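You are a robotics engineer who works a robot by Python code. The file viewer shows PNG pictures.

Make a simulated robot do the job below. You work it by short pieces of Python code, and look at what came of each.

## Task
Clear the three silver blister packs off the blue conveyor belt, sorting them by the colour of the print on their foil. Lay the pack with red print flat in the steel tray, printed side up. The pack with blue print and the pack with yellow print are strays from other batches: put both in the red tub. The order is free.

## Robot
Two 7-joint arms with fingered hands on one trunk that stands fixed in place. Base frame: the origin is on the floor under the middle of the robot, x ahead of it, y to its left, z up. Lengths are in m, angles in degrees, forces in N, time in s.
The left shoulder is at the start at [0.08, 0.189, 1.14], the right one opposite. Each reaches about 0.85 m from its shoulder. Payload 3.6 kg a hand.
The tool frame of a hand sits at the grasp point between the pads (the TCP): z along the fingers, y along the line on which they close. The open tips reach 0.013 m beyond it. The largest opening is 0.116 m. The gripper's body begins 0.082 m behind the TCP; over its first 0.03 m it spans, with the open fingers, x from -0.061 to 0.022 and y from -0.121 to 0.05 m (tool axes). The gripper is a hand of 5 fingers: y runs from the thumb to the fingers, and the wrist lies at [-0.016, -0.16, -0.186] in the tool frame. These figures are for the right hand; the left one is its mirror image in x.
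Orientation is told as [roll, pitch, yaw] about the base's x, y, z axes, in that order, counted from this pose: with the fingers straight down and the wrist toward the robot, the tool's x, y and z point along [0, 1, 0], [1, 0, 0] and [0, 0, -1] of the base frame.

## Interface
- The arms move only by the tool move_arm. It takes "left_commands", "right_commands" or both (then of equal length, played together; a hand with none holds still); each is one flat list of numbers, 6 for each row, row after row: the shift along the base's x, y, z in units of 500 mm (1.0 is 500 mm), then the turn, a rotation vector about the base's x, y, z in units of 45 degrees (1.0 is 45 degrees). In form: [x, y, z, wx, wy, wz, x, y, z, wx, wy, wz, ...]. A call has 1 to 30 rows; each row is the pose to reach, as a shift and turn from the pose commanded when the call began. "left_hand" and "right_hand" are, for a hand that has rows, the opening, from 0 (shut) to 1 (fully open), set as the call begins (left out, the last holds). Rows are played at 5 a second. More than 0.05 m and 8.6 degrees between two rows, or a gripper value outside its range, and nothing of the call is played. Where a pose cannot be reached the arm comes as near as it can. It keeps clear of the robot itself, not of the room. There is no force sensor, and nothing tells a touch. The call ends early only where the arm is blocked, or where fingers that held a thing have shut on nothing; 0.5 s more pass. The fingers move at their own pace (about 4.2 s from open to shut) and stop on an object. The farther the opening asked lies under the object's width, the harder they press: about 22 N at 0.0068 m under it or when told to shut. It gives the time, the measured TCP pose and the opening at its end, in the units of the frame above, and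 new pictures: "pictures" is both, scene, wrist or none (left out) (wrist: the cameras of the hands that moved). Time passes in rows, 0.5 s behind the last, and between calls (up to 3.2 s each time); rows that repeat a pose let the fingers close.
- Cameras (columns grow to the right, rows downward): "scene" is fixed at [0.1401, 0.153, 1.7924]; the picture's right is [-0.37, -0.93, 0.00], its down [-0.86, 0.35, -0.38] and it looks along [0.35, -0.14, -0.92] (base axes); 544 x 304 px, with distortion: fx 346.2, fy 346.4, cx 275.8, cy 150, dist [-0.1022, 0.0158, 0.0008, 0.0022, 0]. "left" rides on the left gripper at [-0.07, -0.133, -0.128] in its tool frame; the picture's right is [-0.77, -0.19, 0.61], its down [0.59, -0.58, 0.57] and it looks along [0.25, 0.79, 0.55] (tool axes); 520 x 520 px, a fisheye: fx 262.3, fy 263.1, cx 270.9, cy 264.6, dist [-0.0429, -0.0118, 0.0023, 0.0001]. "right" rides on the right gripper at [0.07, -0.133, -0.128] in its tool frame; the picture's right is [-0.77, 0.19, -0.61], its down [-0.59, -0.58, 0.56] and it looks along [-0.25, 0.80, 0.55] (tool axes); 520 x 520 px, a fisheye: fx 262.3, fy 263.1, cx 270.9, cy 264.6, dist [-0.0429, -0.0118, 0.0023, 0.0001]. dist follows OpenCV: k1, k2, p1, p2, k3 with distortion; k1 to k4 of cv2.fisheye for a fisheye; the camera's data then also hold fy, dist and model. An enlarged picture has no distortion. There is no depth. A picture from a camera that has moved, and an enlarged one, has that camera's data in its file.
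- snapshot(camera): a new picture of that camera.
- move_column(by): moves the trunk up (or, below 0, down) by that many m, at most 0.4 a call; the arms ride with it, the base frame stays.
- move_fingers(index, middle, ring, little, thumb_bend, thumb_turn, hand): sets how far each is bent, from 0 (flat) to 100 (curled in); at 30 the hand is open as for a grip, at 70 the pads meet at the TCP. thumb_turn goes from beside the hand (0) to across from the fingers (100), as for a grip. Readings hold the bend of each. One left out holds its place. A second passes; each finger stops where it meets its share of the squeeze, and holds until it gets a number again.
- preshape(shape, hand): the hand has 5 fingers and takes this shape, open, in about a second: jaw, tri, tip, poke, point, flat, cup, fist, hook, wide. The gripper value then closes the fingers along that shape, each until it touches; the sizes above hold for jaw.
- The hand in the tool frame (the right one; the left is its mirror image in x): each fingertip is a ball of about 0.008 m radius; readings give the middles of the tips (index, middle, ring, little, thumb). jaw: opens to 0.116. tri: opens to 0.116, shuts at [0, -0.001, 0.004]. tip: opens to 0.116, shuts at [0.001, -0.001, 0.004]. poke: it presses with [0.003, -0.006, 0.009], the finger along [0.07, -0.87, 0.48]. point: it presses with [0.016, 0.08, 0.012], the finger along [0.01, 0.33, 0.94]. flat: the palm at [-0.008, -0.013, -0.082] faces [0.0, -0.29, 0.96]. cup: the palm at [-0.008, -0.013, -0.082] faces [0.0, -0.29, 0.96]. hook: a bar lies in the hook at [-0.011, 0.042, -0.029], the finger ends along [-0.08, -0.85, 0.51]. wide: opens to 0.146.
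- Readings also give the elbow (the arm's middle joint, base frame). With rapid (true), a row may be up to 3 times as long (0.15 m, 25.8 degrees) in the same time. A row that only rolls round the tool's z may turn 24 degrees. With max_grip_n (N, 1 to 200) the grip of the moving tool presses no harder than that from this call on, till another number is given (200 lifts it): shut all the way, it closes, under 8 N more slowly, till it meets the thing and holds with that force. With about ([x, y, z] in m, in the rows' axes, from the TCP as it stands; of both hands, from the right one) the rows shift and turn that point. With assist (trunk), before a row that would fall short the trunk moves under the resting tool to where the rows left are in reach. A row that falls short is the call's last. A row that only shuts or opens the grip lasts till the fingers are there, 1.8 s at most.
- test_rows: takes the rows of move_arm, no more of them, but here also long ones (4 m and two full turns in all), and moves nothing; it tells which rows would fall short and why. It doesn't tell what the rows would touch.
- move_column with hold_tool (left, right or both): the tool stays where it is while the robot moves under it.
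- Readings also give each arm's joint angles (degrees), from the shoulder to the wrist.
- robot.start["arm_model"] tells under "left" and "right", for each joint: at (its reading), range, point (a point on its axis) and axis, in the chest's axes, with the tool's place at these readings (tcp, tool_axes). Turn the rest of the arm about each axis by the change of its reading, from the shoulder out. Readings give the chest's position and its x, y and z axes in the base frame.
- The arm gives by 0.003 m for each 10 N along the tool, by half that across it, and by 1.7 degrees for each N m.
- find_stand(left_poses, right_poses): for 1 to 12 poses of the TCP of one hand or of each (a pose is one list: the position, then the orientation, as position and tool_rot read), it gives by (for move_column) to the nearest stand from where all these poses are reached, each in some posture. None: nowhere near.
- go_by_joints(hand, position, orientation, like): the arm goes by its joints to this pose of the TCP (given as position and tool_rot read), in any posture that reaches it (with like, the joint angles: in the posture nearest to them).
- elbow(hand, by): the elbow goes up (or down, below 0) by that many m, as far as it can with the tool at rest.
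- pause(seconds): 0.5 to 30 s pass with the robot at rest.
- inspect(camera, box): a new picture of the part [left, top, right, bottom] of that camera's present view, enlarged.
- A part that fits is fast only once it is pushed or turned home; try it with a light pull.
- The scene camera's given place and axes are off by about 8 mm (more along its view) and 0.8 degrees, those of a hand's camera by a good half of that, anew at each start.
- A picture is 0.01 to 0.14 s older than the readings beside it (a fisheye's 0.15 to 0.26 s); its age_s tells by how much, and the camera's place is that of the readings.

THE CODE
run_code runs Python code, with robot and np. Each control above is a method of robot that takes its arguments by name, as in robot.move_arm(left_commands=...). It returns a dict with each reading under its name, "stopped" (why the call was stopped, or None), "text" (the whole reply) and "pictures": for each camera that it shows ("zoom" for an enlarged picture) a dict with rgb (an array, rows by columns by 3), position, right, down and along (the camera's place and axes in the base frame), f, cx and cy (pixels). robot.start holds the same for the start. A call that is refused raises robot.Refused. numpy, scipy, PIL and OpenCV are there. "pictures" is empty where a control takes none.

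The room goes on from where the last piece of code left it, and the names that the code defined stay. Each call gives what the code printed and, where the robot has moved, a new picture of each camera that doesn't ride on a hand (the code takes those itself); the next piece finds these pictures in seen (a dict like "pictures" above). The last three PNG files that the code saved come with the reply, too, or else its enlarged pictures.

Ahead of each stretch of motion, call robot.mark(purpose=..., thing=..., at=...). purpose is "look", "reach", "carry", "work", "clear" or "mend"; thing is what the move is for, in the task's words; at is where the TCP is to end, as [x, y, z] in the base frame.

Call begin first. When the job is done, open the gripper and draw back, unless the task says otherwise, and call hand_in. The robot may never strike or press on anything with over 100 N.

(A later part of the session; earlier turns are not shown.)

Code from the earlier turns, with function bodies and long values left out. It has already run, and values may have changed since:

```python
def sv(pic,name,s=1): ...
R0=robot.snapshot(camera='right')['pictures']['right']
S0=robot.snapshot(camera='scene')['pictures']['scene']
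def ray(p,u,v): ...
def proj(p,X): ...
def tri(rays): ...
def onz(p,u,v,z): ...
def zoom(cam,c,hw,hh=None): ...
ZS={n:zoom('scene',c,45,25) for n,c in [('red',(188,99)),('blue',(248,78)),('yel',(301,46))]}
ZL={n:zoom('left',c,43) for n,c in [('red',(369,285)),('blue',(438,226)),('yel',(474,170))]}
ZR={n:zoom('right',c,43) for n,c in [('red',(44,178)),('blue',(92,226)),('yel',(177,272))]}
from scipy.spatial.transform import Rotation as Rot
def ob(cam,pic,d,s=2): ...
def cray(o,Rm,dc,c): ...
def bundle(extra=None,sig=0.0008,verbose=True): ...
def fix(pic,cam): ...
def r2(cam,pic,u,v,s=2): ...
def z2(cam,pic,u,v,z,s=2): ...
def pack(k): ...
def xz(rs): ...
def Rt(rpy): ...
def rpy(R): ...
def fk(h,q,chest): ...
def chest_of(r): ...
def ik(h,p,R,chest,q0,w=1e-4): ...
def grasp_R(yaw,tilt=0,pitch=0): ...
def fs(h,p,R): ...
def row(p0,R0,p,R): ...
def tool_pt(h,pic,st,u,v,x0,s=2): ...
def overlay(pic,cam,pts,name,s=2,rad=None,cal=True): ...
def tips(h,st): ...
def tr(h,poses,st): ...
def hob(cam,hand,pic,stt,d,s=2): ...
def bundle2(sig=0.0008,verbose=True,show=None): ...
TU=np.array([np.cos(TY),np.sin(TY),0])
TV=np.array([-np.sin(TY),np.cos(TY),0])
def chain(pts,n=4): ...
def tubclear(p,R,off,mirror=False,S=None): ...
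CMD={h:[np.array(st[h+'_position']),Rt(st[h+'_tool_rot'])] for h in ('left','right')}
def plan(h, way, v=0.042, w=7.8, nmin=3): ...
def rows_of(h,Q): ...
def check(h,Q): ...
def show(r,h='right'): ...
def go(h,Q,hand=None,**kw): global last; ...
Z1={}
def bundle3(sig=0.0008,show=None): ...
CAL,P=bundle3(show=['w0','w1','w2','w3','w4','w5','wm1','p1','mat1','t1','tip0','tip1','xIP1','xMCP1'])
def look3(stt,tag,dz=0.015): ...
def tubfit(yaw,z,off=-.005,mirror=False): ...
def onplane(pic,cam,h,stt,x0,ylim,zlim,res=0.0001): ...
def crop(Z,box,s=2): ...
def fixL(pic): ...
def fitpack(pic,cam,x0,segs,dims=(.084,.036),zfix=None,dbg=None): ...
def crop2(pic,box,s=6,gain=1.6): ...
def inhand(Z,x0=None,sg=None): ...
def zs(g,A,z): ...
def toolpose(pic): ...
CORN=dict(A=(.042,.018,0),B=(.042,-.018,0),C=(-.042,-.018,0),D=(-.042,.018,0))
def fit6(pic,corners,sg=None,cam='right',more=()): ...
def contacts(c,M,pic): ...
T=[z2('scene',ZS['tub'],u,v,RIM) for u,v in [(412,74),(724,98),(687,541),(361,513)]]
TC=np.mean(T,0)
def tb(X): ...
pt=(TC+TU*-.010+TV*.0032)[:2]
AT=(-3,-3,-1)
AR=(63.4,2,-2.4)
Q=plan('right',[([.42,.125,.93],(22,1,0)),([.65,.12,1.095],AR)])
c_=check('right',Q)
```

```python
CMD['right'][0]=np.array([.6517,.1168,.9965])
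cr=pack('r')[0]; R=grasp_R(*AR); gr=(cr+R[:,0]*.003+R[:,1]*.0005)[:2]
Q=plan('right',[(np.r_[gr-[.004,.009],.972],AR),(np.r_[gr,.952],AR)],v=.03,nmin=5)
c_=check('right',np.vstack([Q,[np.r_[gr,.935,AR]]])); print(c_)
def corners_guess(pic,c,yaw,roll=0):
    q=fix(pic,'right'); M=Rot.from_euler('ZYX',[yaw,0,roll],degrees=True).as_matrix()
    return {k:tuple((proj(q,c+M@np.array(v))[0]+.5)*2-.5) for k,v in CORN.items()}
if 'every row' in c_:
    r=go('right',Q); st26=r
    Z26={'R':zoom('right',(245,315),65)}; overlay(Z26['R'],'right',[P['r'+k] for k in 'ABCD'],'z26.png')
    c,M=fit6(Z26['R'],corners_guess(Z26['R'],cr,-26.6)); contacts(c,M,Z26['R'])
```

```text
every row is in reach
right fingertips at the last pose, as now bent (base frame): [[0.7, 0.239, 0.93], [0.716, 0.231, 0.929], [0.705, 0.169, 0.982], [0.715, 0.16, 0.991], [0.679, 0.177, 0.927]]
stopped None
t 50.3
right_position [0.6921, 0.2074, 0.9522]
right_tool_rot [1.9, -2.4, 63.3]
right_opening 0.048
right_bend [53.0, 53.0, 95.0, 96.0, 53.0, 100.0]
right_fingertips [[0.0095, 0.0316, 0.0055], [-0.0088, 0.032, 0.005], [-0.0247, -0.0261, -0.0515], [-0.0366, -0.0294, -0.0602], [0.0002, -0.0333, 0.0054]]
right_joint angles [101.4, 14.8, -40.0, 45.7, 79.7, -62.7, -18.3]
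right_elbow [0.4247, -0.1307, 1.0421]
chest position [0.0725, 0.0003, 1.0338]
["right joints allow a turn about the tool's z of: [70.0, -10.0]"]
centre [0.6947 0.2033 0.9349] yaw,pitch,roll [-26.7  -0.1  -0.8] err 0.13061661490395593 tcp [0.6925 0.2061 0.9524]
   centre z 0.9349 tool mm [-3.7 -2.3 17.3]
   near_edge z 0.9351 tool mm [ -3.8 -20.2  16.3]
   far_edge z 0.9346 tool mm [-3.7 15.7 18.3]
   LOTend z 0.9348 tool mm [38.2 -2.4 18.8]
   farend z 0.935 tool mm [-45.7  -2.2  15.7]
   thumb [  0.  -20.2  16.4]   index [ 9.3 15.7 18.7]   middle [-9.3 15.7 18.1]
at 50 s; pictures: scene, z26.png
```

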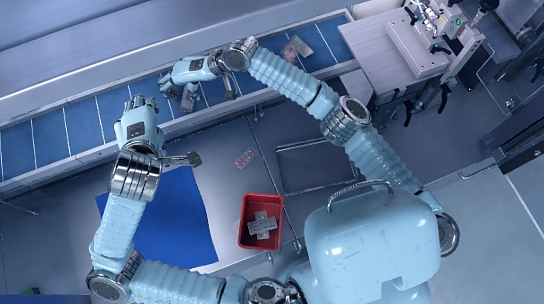

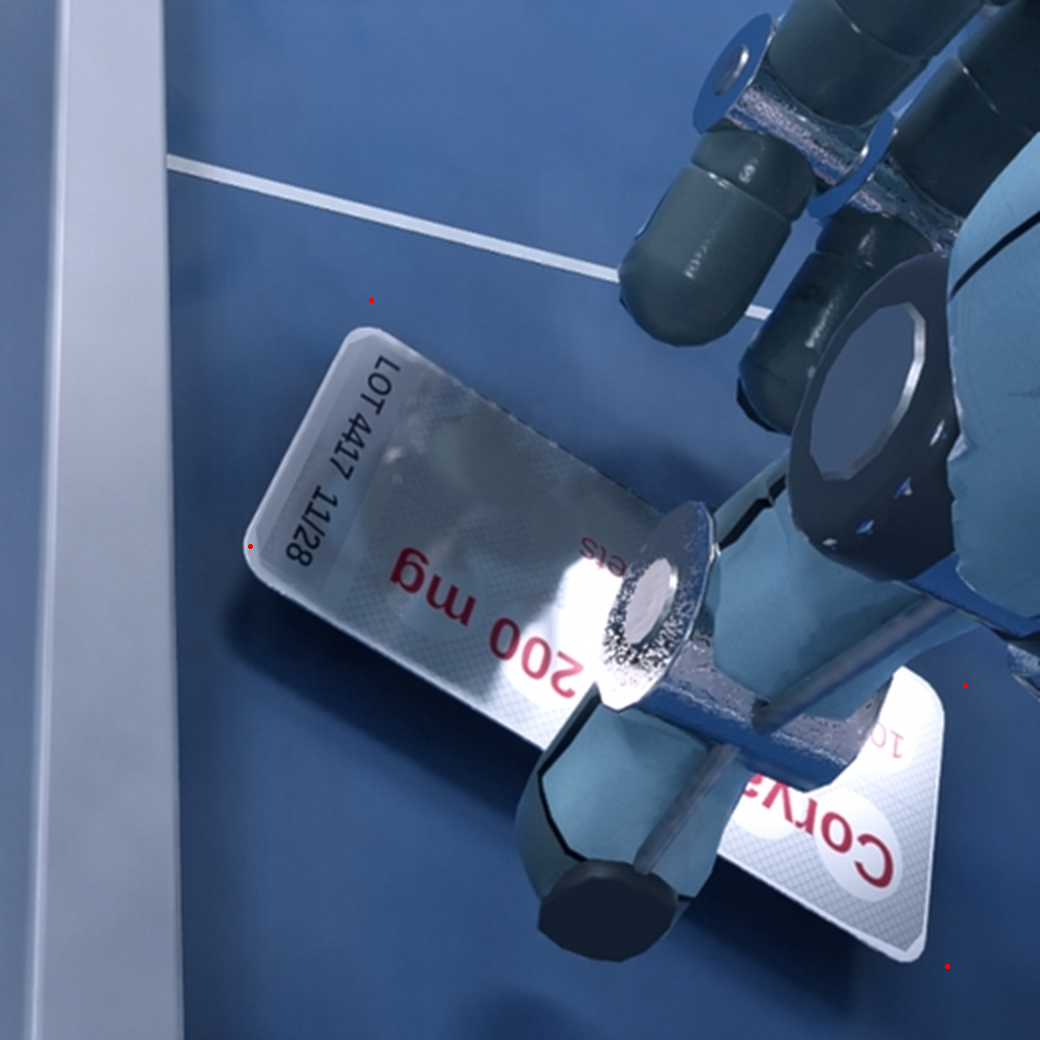

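```python
c,M=fit6(Z26['R'],dict(D=(361,316),C=(234,556),B=(922,973),A=(949,691))); contacts(c,M,Z26['R'])
Z26b=look3(st26,'z26'); print(Z26['R']['position'],Z26b['R']['position'])
```

```text
centre [0.6959 0.2039 0.9301] yaw,pitch,roll [-26.4  -0.    0.1] err 0.028275154524710217 tcp [0.6925 0.2061 0.9524]
   centre z 0.9301 tool mm [-4.8 -1.4 22.1]
   near_edge z 0.9301 tool mm [ -4.8 -19.3  21.4]
   far_edge z 0.9301 tool mm [-4.7 16.6 22.8]
   LOTend z 0.9301 tool mm [37.2 -1.6 23.5]
   farend z 0.9301 tool mm [-46.7  -1.1  20.6]
   thumb [  0.  -19.4  21.6]   index [ 9.3 16.5 23.2]   middle [-9.3 16.7 22.6]
tcp by cam [0.6926 0.2064 0.9527]
[[0.6977 0.2401 0.9483]
 [0.7143 0.2323 0.9483]
 [0.6769 0.178  0.9454]]
[0.572  0.1117 1.0775] [0.572  0.1117 1.0775]
at 50 s; pictures: z26_R.png, z26_L.png, z26_S.png
```

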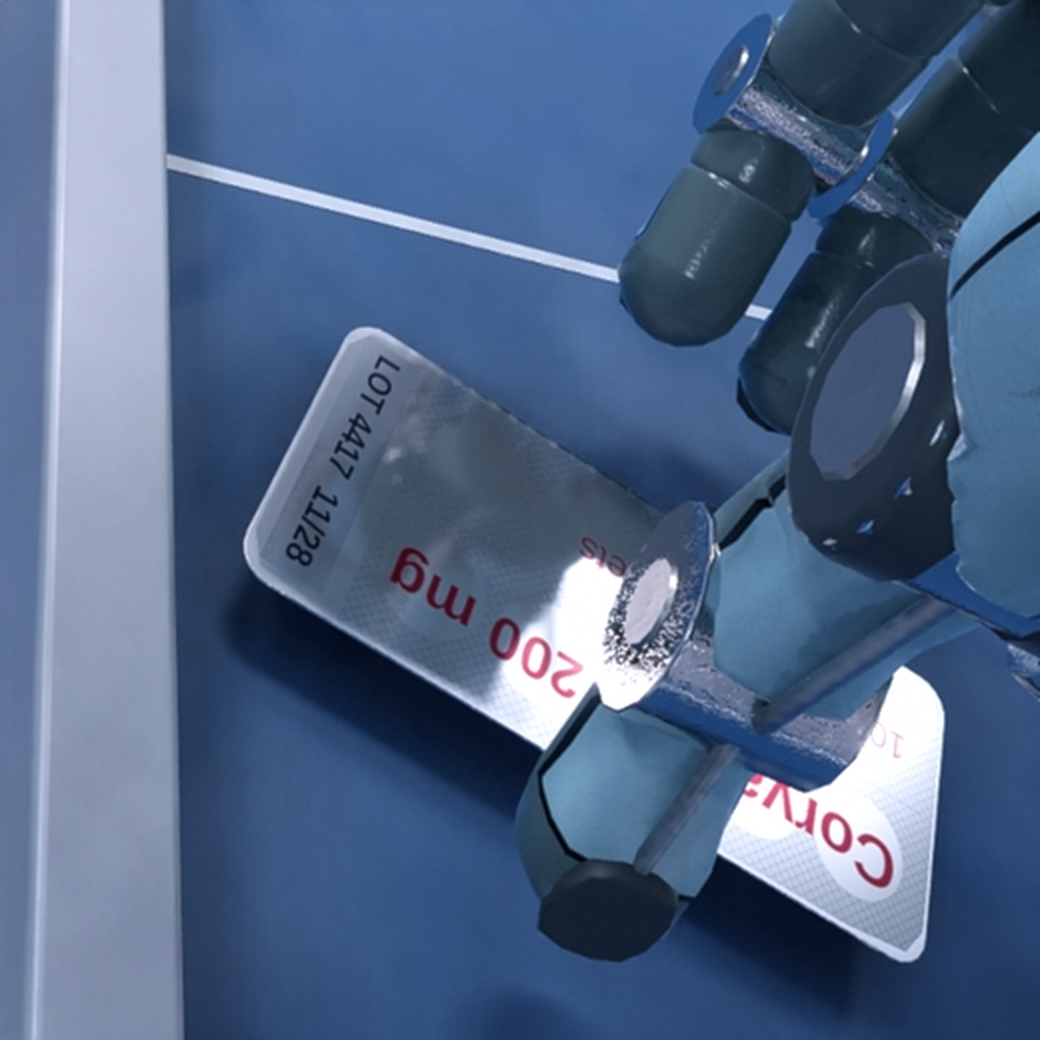

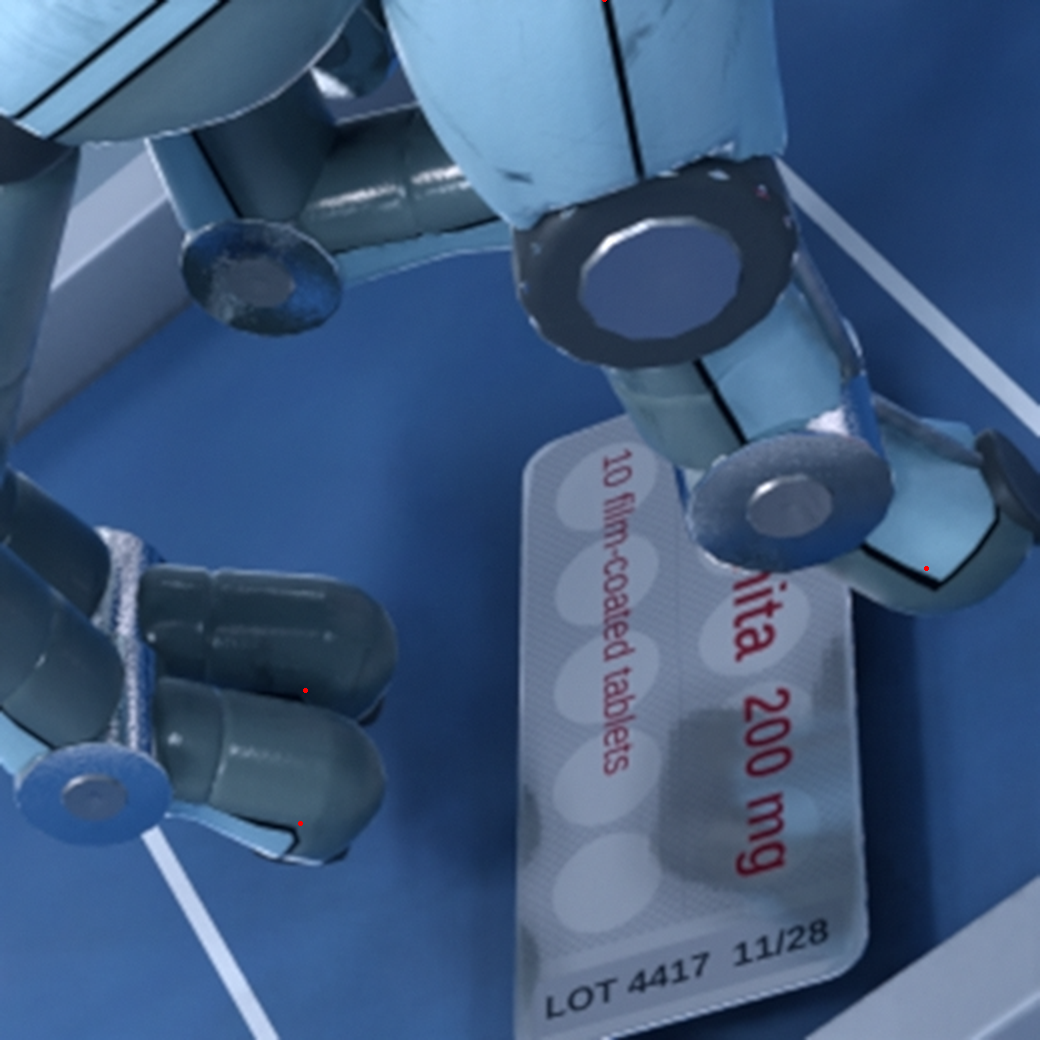

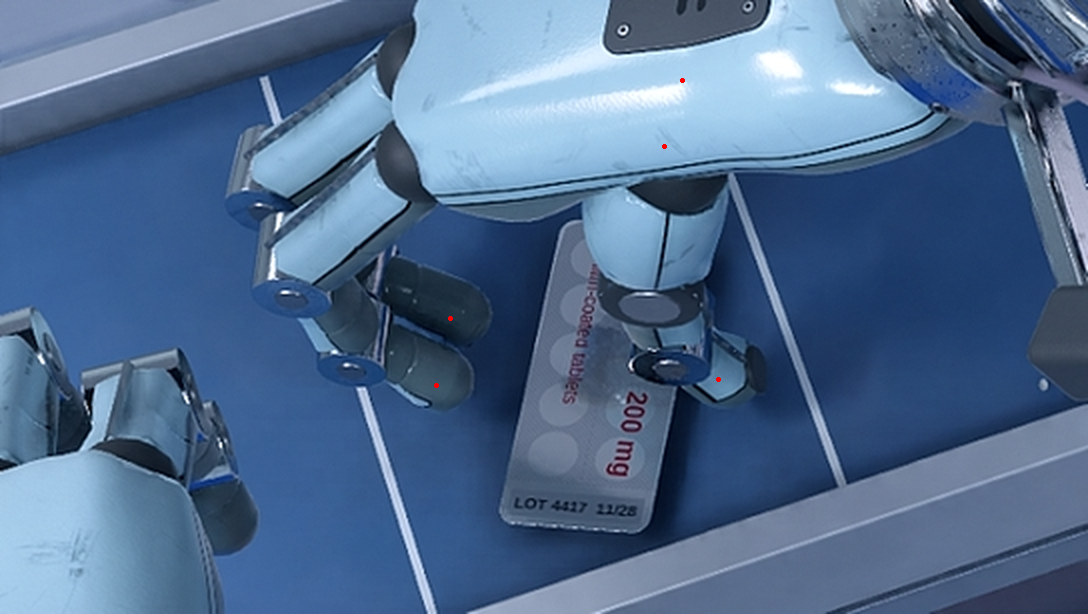

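```python
gr2=gr+[.0011,-.0002]; AR=(63.6,2,-2.6)
r=go('right',zs(gr2,AR,(.947,.940,.9355,.934)),hand=.345); st27=r
Z27={'R':zoom('right',(245,315),65)}; sv(Z27['R'],'z27.png',2)
c,M=fit6(Z27['R'],dict(D=(432,218),C=(305,455),B=(1015,905),A=(1030,632))); contacts(c,M,Z27['R'])
```

```text
stopped None
t 51.5
right_position [0.6931, 0.2045, 0.9378]
right_tool_rot [1.8, -2.4, 63.7]
right_opening 0.0348
right_bend [58.0, 58.0, 98.0, 99.0, 58.0, 100.0]
right_fingertips [[0.0082, 0.0248, 0.0039], [-0.0094, 0.0257, 0.0033], [-0.0244, -0.0269, -0.0571], [-0.0372, -0.0274, -0.0663], [-0.0001, -0.0264, 0.0047]]
right_joint angles [100.0, 14.4, -40.0, 45.6, 79.5, -61.9, -19.7]
right_elbow [0.4252, -0.1304, 1.0318]
chest position [0.0713, 0.0008, 1.0335]
["right joints allow a turn about the tool's z of: [80.0, -10.0]"]
centre [0.6937 0.2029 0.9331] yaw,pitch,roll [-26.7   0.    0.1] err 0.02497330797242639 tcp [0.6918 0.2043 0.9384]
   centre z 0.9331 tool mm [-2.5 -0.7  5.2]
   near_edge z 0.933 tool mm [ -2.4 -18.7   4.5]
   far_edge z 0.9331 tool mm [-2.6 17.3  5.9]
   LOTend z 0.9331 tool mm [39.4 -0.5  6.5]
   farend z 0.9331 tool mm [-44.5  -0.8   3.9]
   thumb [  0.  -18.6   4.6]   index [ 9.3 17.4  6.3]   middle [-9.3 17.3  5.7]
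at 51 s; pictures: scene, z27.png
```

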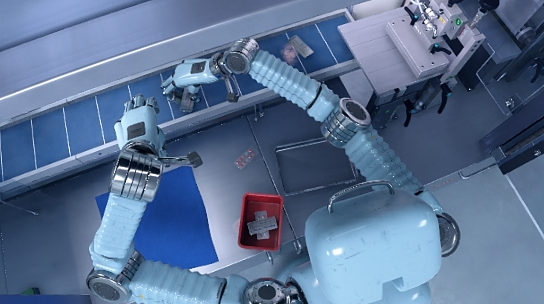

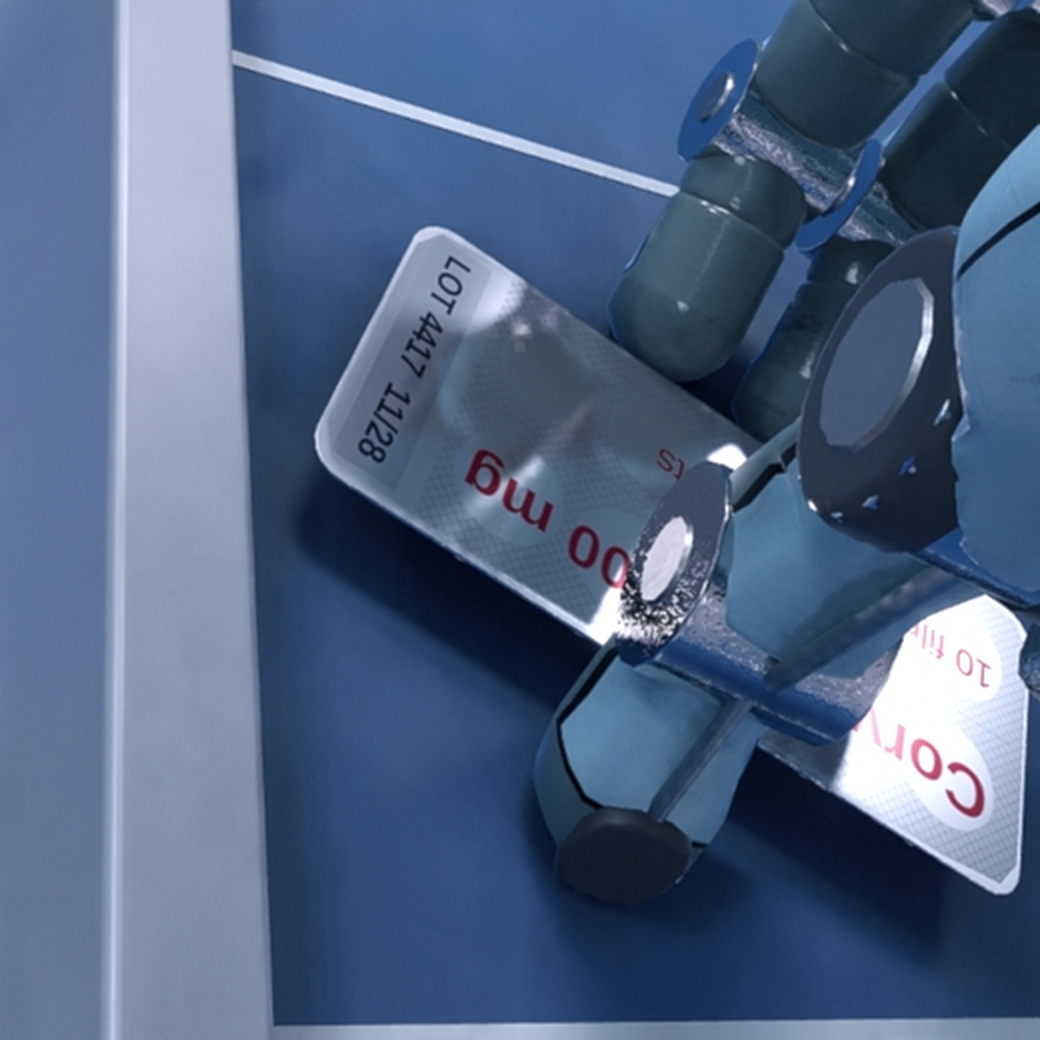

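```python
r=go('right',zs(gr2,AR,(.935,.9355,.9355)),hand=.2,max_grip_n=3)
robot.mark(purpose='carry',thing='blister pack with red print',at=[.44,-.085,.742])
r=go('right',zs(gr2,AR,(.940,.943,.947,.952))); st28=r
Z28={'R':zoom('right',(245,315),65)}; sv(Z28['R'],'z28.png',2)
c,M=fit6(Z28['R'],dict(D=(420,230),C=(326,426),B=(1004,901),A=(988,655))); contacts(c,M,Z28['R'])
```

```text
stopped None
t 52.2
right_position [0.6938, 0.2056, 0.9368]
right_tool_rot [1.8, -2.3, 63.7]
right_opening 0.0347
right_bend [58.0, 59.0, 98.0, 99.0, 58.0, 100.0]
right_fingertips [[0.0082, 0.0248, 0.0039], [-0.0092, 0.0233, 0.0036], [-0.0248, -0.026, -0.0583], [-0.0372, -0.0274, -0.0663], [-0.0008, -0.027, 0.0044]]
right_joint angles [100.1, 14.4, -39.9, 45.4, 79.5, -62.0, -19.8]
right_elbow [0.4252, -0.1304, 1.0318]
chest position [0.0718, 0.001, 1.0334]
["right joints allow a turn about the tool's z of: [80.0, -10.0]"]
stopped stopped in row 4 (right hand): the held thing left the tool; the commanded pose is now the measured one
t 53.7
right_position [0.6958, 0.2062, 0.9515]
right_tool_rot [1.9, -2.4, 63.7]
right_opening 0.0241
right_bend [62.0, 62.0, 95.0, 96.0, 59.0, 100.0]
right_fingertips [[0.0089, 0.0197, 0.0055], [-0.0088, 0.0201, 0.0038], [-0.0251, -0.0263, -0.052], [-0.0369, -0.0289, -0.0598], [-0.0001, -0.0217, 0.0044]]
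right_joint angles [101.8, 14.2, -39.2, 43.5, 80.0, -62.9, -20.4]
right_elbow [0.4211, -0.1264, 1.0452]
chest position [0.0726, -0.0004, 1.0336]
["right joints allow a turn about the tool's z of: [70.0, 0.0]", 'stopped in row 4 (right hand): the held thing left the tool; the commanded pose is now the measured one']
centre [0.6984 0.2054 0.9422] yaw,pitch,roll [-25.8   3.6  -8.2] err 0.2674468861012472 tcp [0.6948 0.2056 0.9508]
   centre z 0.9422 tool mm [-3.6  1.1  8.5]
   near_edge z 0.9448 tool mm [ -3.8 -16.6   5.2]
   far_edge z 0.9397 tool mm [-3.3 18.8 11.8]
   LOTend z 0.9448 tool mm [38.4  0.8  7.2]
   farend z 0.9396 tool mm [-45.6   1.4   9.8]
   thumb [  0.  -16.6   5.1]   index [ 9.3 18.7 11.4]   middle [-9.3 18.8 12. ]
at 54 s; pictures: scene, z28.png
```

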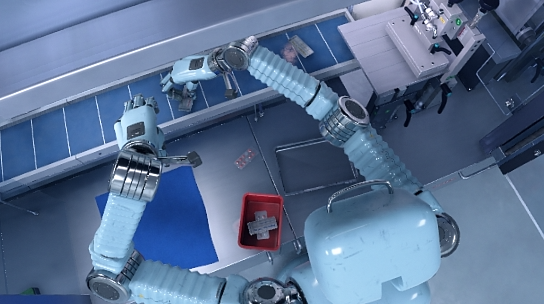

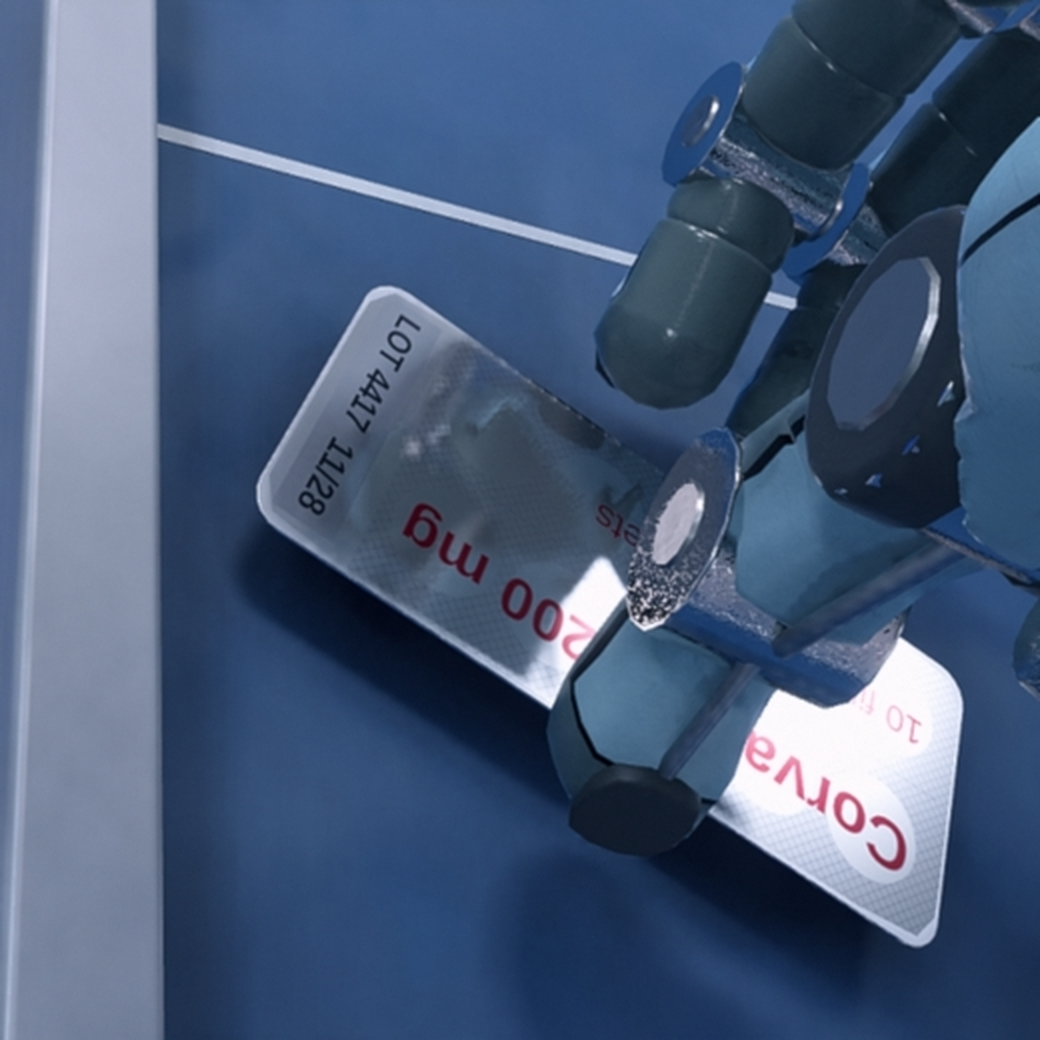

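```python
c,M=fit6(Z28['R'],dict(D=(383,275),C=(246,503),B=(931,957),A=(966,684)))
CMD['right']=[np.array([.6953,.2059,.9512]),Rt(st28['right_tool_rot'])]
yaw=np.degrees(np.arctan2(M[1,0],M[0,0]))+90; AR=(yaw,.7,-6.5); R=grasp_R(yaw)
tcp,_=toolpose(Z28['R']); gr3=(c-tcp+CMD['right'][0]+R[:,0]*.003-R[:,1]*.0003)[:2]; print(gr3,AR)
robot.mark(purpose='mend',thing='blister pack with red print',at=[float(gr3[0]),float(gr3[1]),.941])
Q=np.array([np.r_[gr3,z,yaw,t,p] for z,t,p in ((.9515,1.6,-3.6),(.951,1.1,-5.3),(.9475,.7,-6.5),(.9425,.7,-6.5),(.9393,.7,-6.5))])
r=go('right',Q,hand=.345,max_grip_n=8); st29=r
Z29={'R':zoom('right',(245,315),65)}; sv(Z29['R'],'z29.png',2)
c,M=fit6(Z29['R'],corners_guess(Z29['R'],c,yaw-90)); contacts(c,M,Z29['R'])
```

```text
centre [0.697  0.2044 0.9333] yaw,pitch,roll [-28.5  -0.1   0.1] err 0.007943411480165752 tcp [0.6948 0.2056 0.9508]
   centre z 0.9333 tool mm [-3.1 -0.7 17.4]
   near_edge z 0.9332 tool mm [ -2.4 -18.7  16.8]
   far_edge z 0.9333 tool mm [-3.7 17.2 18.1]
   LOTend z 0.9332 tool mm [38.9  0.8 18.9]
   farend z 0.9333 tool mm [-45.   -2.3  16. ]
[0.6948 0.2059] (np.float64(61.48834323086754), 0.7, -6.5)
stopped None
t 55.0
right_position [0.6942, 0.2059, 0.9406]
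right_tool_rot [0.7, -6.4, 61.6]
right_opening 0.0405
right_bend [56.0, 56.0, 95.0, 96.0, 56.0, 100.0]
right_fingertips [[0.0098, 0.0278, 0.0057], [-0.0088, 0.028, 0.0037], [-0.0246, -0.026, -0.0504], [-0.0369, -0.0289, -0.0598], [-0.0003, -0.0285, 0.005]]
right_joint angles [96.2, 17.1, -40.3, 54.7, 75.4, -57.9, -13.4]
right_elbow [0.4287, -0.1499, 1.0156]
chest position [0.0722, -0.0005, 1.0337]
["right joints allow a turn about the tool's z of: [80.0, -10.0]"]
centre [0.6967 0.2051 0.9329] yaw,pitch,roll [-28.3   0.1  -0.5] err 0.047543231632033583 tcp [0.6943 0.2066 0.9409]
   centre z 0.9329 tool mm [-2.9 -1.   8. ]
   near_edge z 0.933 tool mm [ -2.9 -18.9   5.8]
   far_edge z 0.9327 tool mm [-2.9 16.8 10.1]
   LOTend z 0.9329 tool mm [39.1 -1.1  8.4]
   farend z 0.9328 tool mm [-44.9  -0.9   7.5]
   thumb [  0.  -18.9   5.8]   index [ 9.3 16.8 10.2]   middle [-9.3 16.8 10. ]
at 55 s; pictures: scene, z29.png
```

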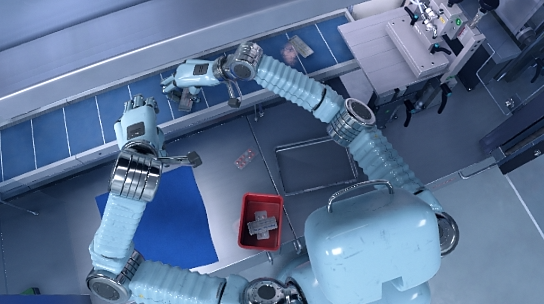

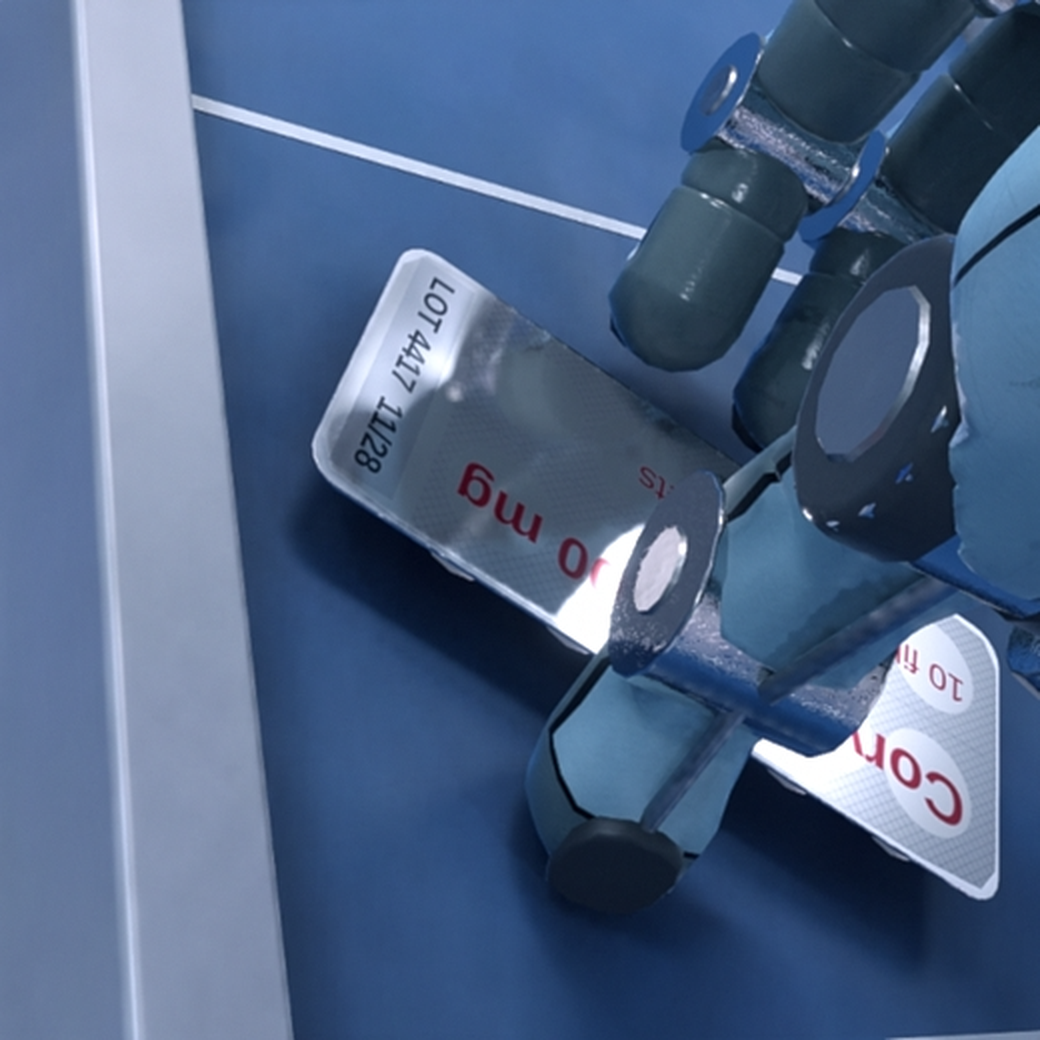

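```python
def track(c,M,name='zt.png'):
    Z=zoom('right',(245,315),65); sv(Z,name,2); q=fix(Z,'right')
    import io,contextlib
    best=None; tcp,R=toolpose(Z)
    for zc,roll,yc in ((5.9,-2.3,-.5),(8,-6.8,-1),(8,-6.8,.5),(8,-9,0),(8.5,-12,1.2),(8.5,-12,-.3),(10,-6.5,0),(12,-6.5,0),(15,-6.5,0),(18,-6.5,0)):
        cc=tcp+R@np.array([-2.9,yc,zc])/1000; MM=R@np.diag([-1,1,-1.])@Rot.from_euler('x',roll,degrees=True).as_matrix()
        buf=io.StringIO()
        with contextlib.redirect_stdout(buf):
            a,b=fit6(Z,{k:tuple((proj(q,cc+MM@np.array(v))[0]+.5)*2-.5) for k,v in CORN.items()}); contacts(a,b,Z)
        e=float(buf.getvalue().split('err ')[1].split()[0])
        if best is None or e<best[0]: best=(e,a,b,buf.getvalue())
    print(best[3]); return best[1],best[2]
r=go('right',zs(gr3,AR,(.939,.939,.939,.939)),hand=.2,max_grip_n=3); st30=r
c,M=track(c,M)
```

```text
stopped None
t 56.4
right_position [0.694, 0.2043, 0.9409]
right_tool_rot [0.8, -6.6, 61.5]
right_opening 0.0307
right_bend [60.0, 60.0, 98.0, 99.0, 59.0, 100.0]
right_fingertips [[0.0088, 0.0227, 0.0049], [-0.0092, 0.0233, 0.0043], [-0.0269, -0.0274, -0.0572], [-0.0374, -0.0288, -0.066], [0.0003, -0.0238, 0.0046]]
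right_joint angles [96.0, 17.3, -40.2, 55.0, 75.4, -57.9, -13.3]
right_elbow [0.4263, -0.1543, 1.017]
chest position [0.0723, -0.0005, 1.0336]
["right joints allow a turn about the tool's z of: [80.0, -10.0]"]
centre [0.6965 0.2057 0.9343] yaw,pitch,roll [-29.1   0.1  -1.8] err 0.017384118180280295 tcp [0.6934 0.2063 0.9421]
   centre z 0.9343 tool mm [-3.1  0.   7.8]
   near_edge z 0.9349 tool mm [ -2.9 -17.8   5.2]
   far_edge z 0.9338 tool mm [-3.3 17.8 10.4]
   LOTend z 0.9344 tool mm [38.9  0.5  8.3]
   farend z 0.9343 tool mm [-45.1  -0.4   7.2]
   thumb [  0.  -17.8   5.2]   index [ 9.3 17.9 10.5]   middle [-9.3 17.8 10.3]
at 56 s; pictures: scene, zt.png
```

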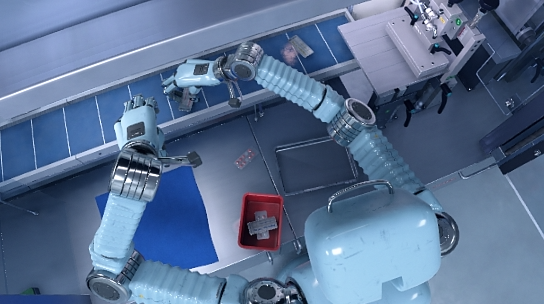

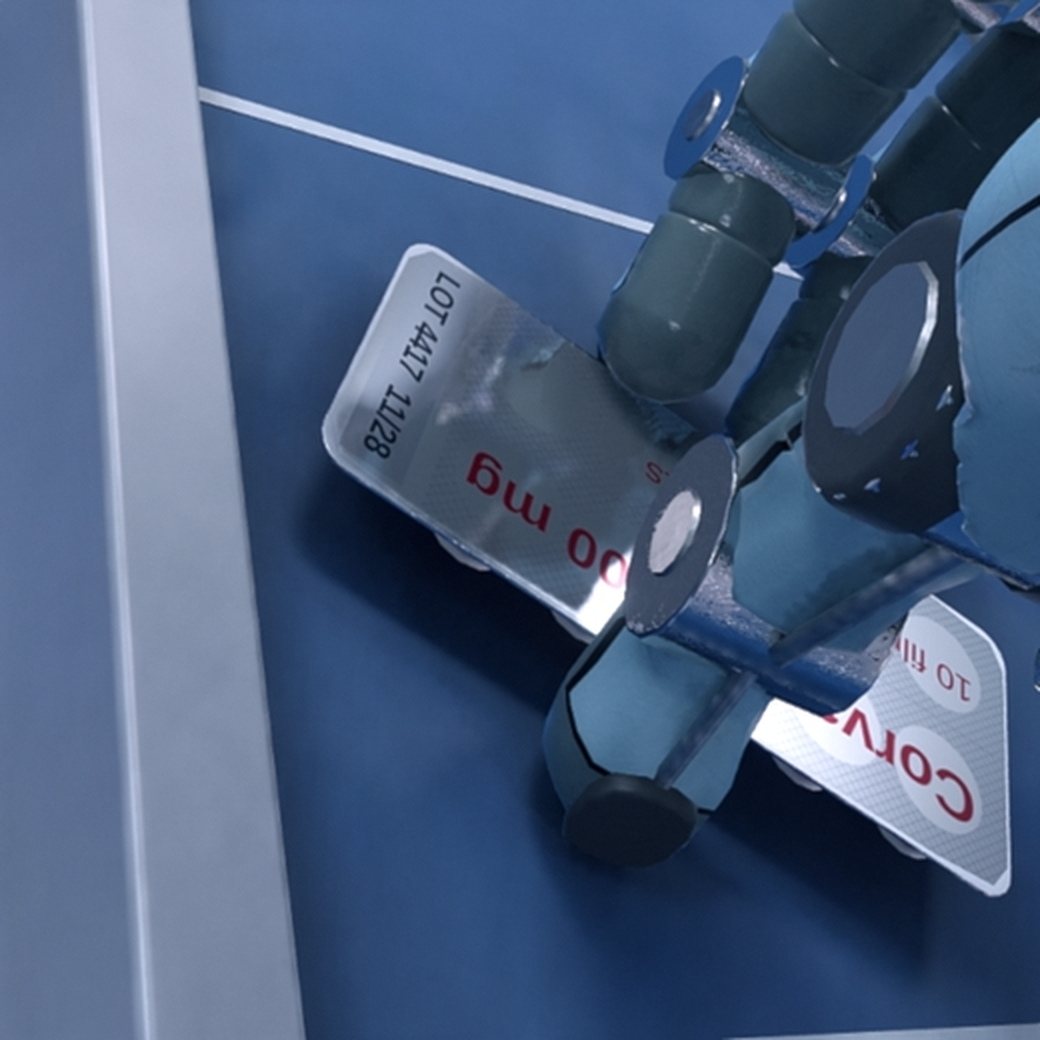

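```python
robot.mark(purpose='carry',thing='blister pack with red print',at=[.44,-.085,.742])
r=go('right',zs(gr3,AR,(.9412,.9427,.9442,.947,.953))); st31=r
c,M=track(c,M)
```

```text
stopped None
t 57.8
right_position [0.6945, 0.2057, 0.952]
right_tool_rot [0.8, -6.3, 61.6]
right_opening 0.0254
right_bend [60.0, 60.0, 98.0, 100.0, 59.0, 100.0]
right_fingertips [[0.0105, 0.0215, 0.0048], [-0.0081, 0.0221, 0.0059], [-0.0251, -0.027, -0.0576], [-0.0374, -0.0288, -0.066], [-0.0002, -0.0223, 0.0033]]
right_joint angles [97.4, 17.1, -39.8, 54.0, 75.8, -58.9, -13.4]
right_elbow [0.4267, -0.1508, 1.0241]
chest position [0.0726, -0.0004, 1.0336]
["right joints allow a turn about the tool's z of: [80.0, -10.0]"]
centre [0.6974 0.2074 0.9434] yaw,pitch,roll [-29.1   1.1  -4.9] err 0.03178352573077192 tcp [0.6941 0.207  0.9522]
   centre z 0.9434 tool mm [-2.9  1.   9. ]
   near_edge z 0.945 tool mm [ -2.6 -16.7   5.5]
   far_edge z 0.9419 tool mm [-3.1 18.6 12.5]
   LOTend z 0.9442 tool mm [39.1  1.6  8.8]
   farend z 0.9426 tool mm [-44.9   0.4   9.2]
   thumb [  0.  -16.6   5.4]   index [ 9.3 18.8 12.4]   middle [-9.3 18.6 12.5]
at 58 s; pictures: scene, zt.png
```

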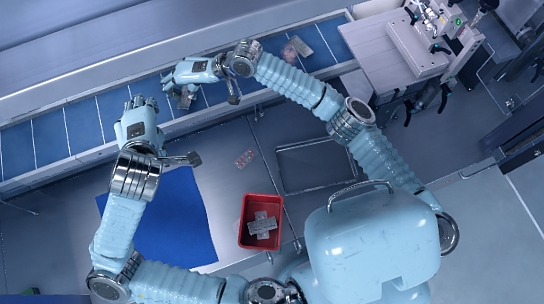

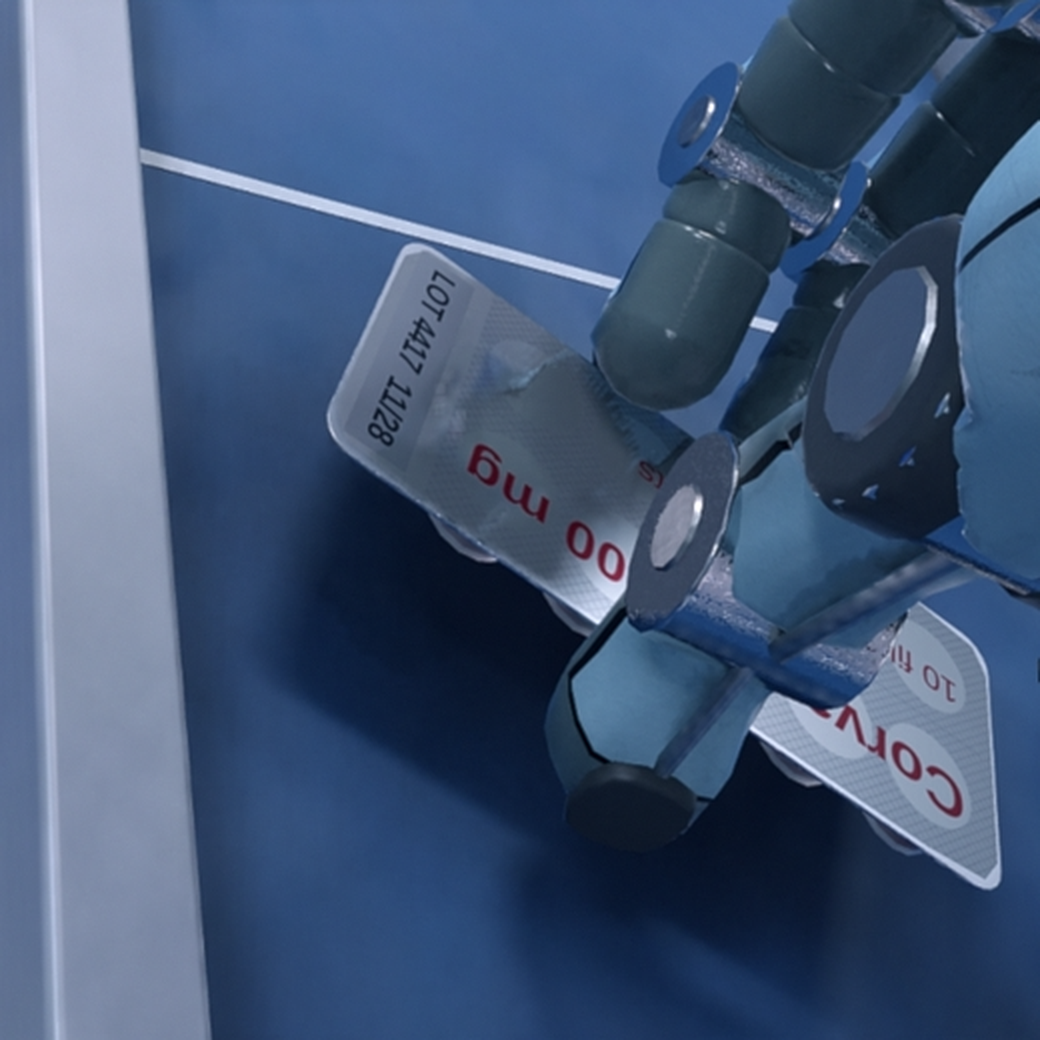

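```python
print('table',[tri([r2('scene',ZS['mid'],*a),r2('left',ZL['mid'],*b),r2('right',Z1['pk'],*d)]) for a,b,d in (((707,310),(292,370),(675,686)),((760,366),(432,433),(513,732)),((628,488),(297,650),(473,475)))])
print('rim',tri([r2('scene',ZS['tray'],233,166),r2('left',ZL['mid'],686,343),r2('right',ZR['mid'],763,567),r2('right',Z1['pk'],318,967)]))
TR=[z2('scene',ZS['tray'],u,v,0.742) for u,v in [(212,170),(768,58),(880,410),(293,536)]]; print(TR,np.mean(TR,0))
pr=np.array([.447,-.078])
for y in (0,15,30,45):
    AY=(y,0,-8)
    Q=plan('right',[([.688,.19,.985],(61,.7,-6.5)),([.575,.06,.99],((61*2+y)/3,.5,-7)),([.46,-.06,.84],(y+3,0,-8)),(np.r_[pr,.742],AY)],v=.038,w=7)
    print(y,len(Q),check('right',Q).split('\n')[0])
    q=st31['right_joint angles']
    for k in Q: q,e,ea=ik('right',k[:3],grasp_R(*k[3:]),chest_of(st31),q,w=1e-3)
    print(q.round(0),e,fk('right',q,chest_of(st31))[2][[3,5]])
```

```text
table [(array([0.5837, 0.0685, 0.7211]), [0.0007060844008096559, 0.00047022542152520797, 0.00036859856852498434]), (array([0.5509, 0.055 , 0.7181]), [0.000409640908090142, 0.0005251888274847556, 0.0003517362043482806]), (array([0.5162, 0.1308, 0.7197]), [0.00046101995256310555, 0.0008056786619499094, 0.0012612549832699182])]
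rim (array([ 0.5379, -0.0036,  0.7424]), [0.0002582085841925367, 0.0005104881890840211, 0.0012259270832062018, 0.0009815650538302011])
[array([0.5399, 0.0049, 0.742 ]), array([ 0.5021, -0.2264,  0.742 ]), array([ 0.349 , -0.2011,  0.742 ]), array([0.3865, 0.0316, 0.742 ])] [ 0.4443 -0.0978  0.742 ]
0 17 right hand would fall short: row 11, 12, 13, 14, 15, 16, 17 (row 11: joint 4 at its end (1 is at the shoulder); short by 0.019 m and 3.0 degrees; the last pose is in reach with the trunk moved by 0.05 m; with assist the robot looks for a place from which the rows are in reach)
[ -7. -23. -21. 144. -26. -70.  -9.] 0.005671390263380145 [[ 0.0183 -0.062   0.7541]
 [ 0.2661 -0.0902  0.9009]]
15 17 right hand would fall short: row 11, 12, 13, 14, 15, 16, 17 (row 11: joint 4, 6 at its end (1 is at the shoulder); short by 0.01 m and 1.0 degrees; the last pose is in reach with the trunk moved by 0.05 m; with assist the robot looks for a place from which the rows are in reach)
[ -1. -23.  -5. 144.  -1. -77. -28.] 0.015500343108762565 [[ 0.047  -0.0688  0.7449]
 [ 0.2848 -0.1374  0.8951]]
30 17 right hand would fall short: row 12, 13, 14, 15, 16, 17 (row 12: joint 4 at its end (1 is at the shoulder); short by 0.023 m and 2.0 degrees; the last pose is in reach with the trunk moved by 0.05 m; with assist the robot looks for a place from which the rows are in reach)
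[  6.  -1.   0. 144.  23. -84. -20.] 0.004249660163645535 [[ 0.0778 -0.1885  0.7157]
 [ 0.2995 -0.1852  0.9018]]
45 17 every row is in reach
[ 19.  61. -24. 140.  40. -47.  19.] 2.530597839683354e-07 [[ 0.1605 -0.4528  0.8651]
 [ 0.328  -0.22    0.9043]]
at 58 s; pictures: scene
```

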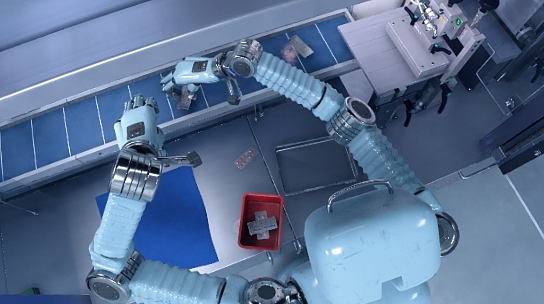

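```python
OB={}
for n,(a,b) in dict(l1p=((1050,365),(256,832)),l2tip=((1220,375),(408,958)),l2p=((1236,335),(452,955)),l3tip=((1320,335),(515,992)),l3p=((1346,283),(576,987)),chute=((1132,286),(374,862)),block=((1256,228),(540,905))).items():
    X,e=tri([r2('scene',S0,*a,s=3),r2('right',R0,*b)]); OB[n]=X; print(n,X,np.round(e,3))
pr=np.array([.450,-.062]); AY=(52,0,-8)
Q=plan('right',[([.688,.19,.985],(61,.7,-6.5)),([.57,.07,.99],(59,.5,-7)),([.468,-.04,.87],(54,0,-8)),(np.r_[pr,.78],AY)],v=.038,w=7)
c_=check('right',np.vstack([Q,[np.r_[pr,.738,AY]]])); print(c_)
Wr=np.array([k[:3]+grasp_R(*k[3:])@[-.016,-.16,-.186] for k in np.vstack([Q,[np.r_[pr,.738,AY]]])])
dmin={n:round(float(np.linalg.norm(Wr-X,axis=1).min()),3) for n,X in list(OB.items())+[('lever',P['lever'])]}; print(dmin,Wr[-1]); print(Q)
if 'every row' in c_ and min(dmin.values())>.11:
    robot.mark(purpose='carry',thing='blister pack with red print',at=[.45,-.062,.739])
    r=go('right',Q); st32=r
    Zw=zoom('right',(250,320),115); overlay(Zw,'right',TR,'zw.png')
    c,M=track(c,M)
```

```text
l1p [ 0.4852 -0.2117  0.8714] [0.002 0.002]
l2tip [ 0.4378 -0.3985  0.8033] [0.002 0.002]
l2p [ 0.4541 -0.4098  0.8571] [0.002 0.002]
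l3tip [ 0.4307 -0.5076  0.8304] [0.001 0.001]
l3p [ 0.4443 -0.5045  0.9185] [0.001 0.001]
chute [ 0.4917 -0.2765  0.971 ] [0.002 0.002]
block [ 0.5071 -0.4133  0.9687] [0.002 0.002]
every row is in reach
right fingertips at the last pose, as now bent (base frame): [[0.456, -0.04, 0.735], [0.471, -0.051, 0.736], [0.449, -0.106, 0.791], [0.456, -0.115, 0.799], [0.437, -0.08, 0.73]]
{'l1p': 0.139, 'l2tip': 0.224, 'l2p': 0.224, 'l3tip': 0.31, 'l3p': 0.303, 'chute': 0.151, 'block': 0.252, 'lever': 0.154} [ 0.3491 -0.2171  0.8999]
[[ 0.6941  0.2028  0.9645 61.3649  0.7    -6.5   ]
 [ 0.6888  0.1917  0.9844 61.0449  0.7    -6.5   ]
 [ 0.6668  0.164   0.9876 60.5365  0.6772 -6.5597]
 [ 0.6414  0.1389  0.9888 60.1849  0.6396 -6.6567]
 [ 0.6155  0.1143  0.9895 59.8322  0.5959 -6.7675]
 [ 0.5896  0.0896  0.9899 59.4215  0.5458 -6.8911]
 [ 0.5645  0.0642  0.9895 58.8447  0.4836 -7.037 ]
 [ 0.5412  0.0397  0.9784 58.0238  0.3853 -7.2432]
 [ 0.5206  0.0177  0.9592 57.1203  0.2733 -7.4676]
 [ 0.5022 -0.0021  0.9358 56.1922  0.1646 -7.6812]
 [ 0.4859 -0.0199  0.9095 55.2555  0.0698 -7.8654]
 [ 0.4719 -0.0355  0.8806 54.3174  0.0065 -7.9875]
 [ 0.4614 -0.0478  0.8487 53.4214  0.     -8.    ]
 [ 0.4535 -0.0572  0.8152 52.6537  0.     -8.    ]
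 [ 0.4505 -0.061   0.7919 52.205   0.     -8.    ]
 [ 0.45   -0.062   0.78   52.      0.     -8.    ]]
stopped None
t 61.3
right_position [0.4513, -0.0609, 0.7819]
right_tool_rot [-0.1, -8.0, 52.0]
right_opening 0.0252
right_bend [61.0, 60.0, 98.0, 100.0, 59.0, 100.0]
right_fingertips [[0.0105, 0.0215, 0.0048], [-0.0081, 0.0221, 0.0059], [-0.0251, -0.027, -0.0576], [-0.0374, -0.0288, -0.066], [-0.0002, -0.0223, 0.0033]]
right_joint angles [27.6, 64.3, -23.8, 139.4, 53.6, -47.8, 14.5]
right_elbow [0.1999, -0.4547, 0.8908]
chest position [0.0725, -0.0002, 1.0333]
["right joints allow a turn about the tool's z of: [10.0, -220.0]"]
centre [ 0.455  -0.062   0.7729] yaw,pitch,roll [-39.1   0.4  -4.3] err 0.04990777182361204 tcp [ 0.4513 -0.0618  0.782 ]
   centre z 0.7729 tool mm [-3.   0.8  9.3]
   near_edge z 0.7743 tool mm [ -2.7 -16.8   5.4]
   far_edge z 0.7716 tool mm [-3.3 18.4 13.2]
   LOTend z 0.7733 tool mm [39.   1.6  9. ]
   farend z 0.7726 tool mm [-45.   -0.    9.6]
   thumb [  0.  -16.7   5.4]   index [ 9.3 18.6 13.1]   middle [-9.3 18.2 13.2]
at 61 s; pictures: scene, zw.png, zt.png
```

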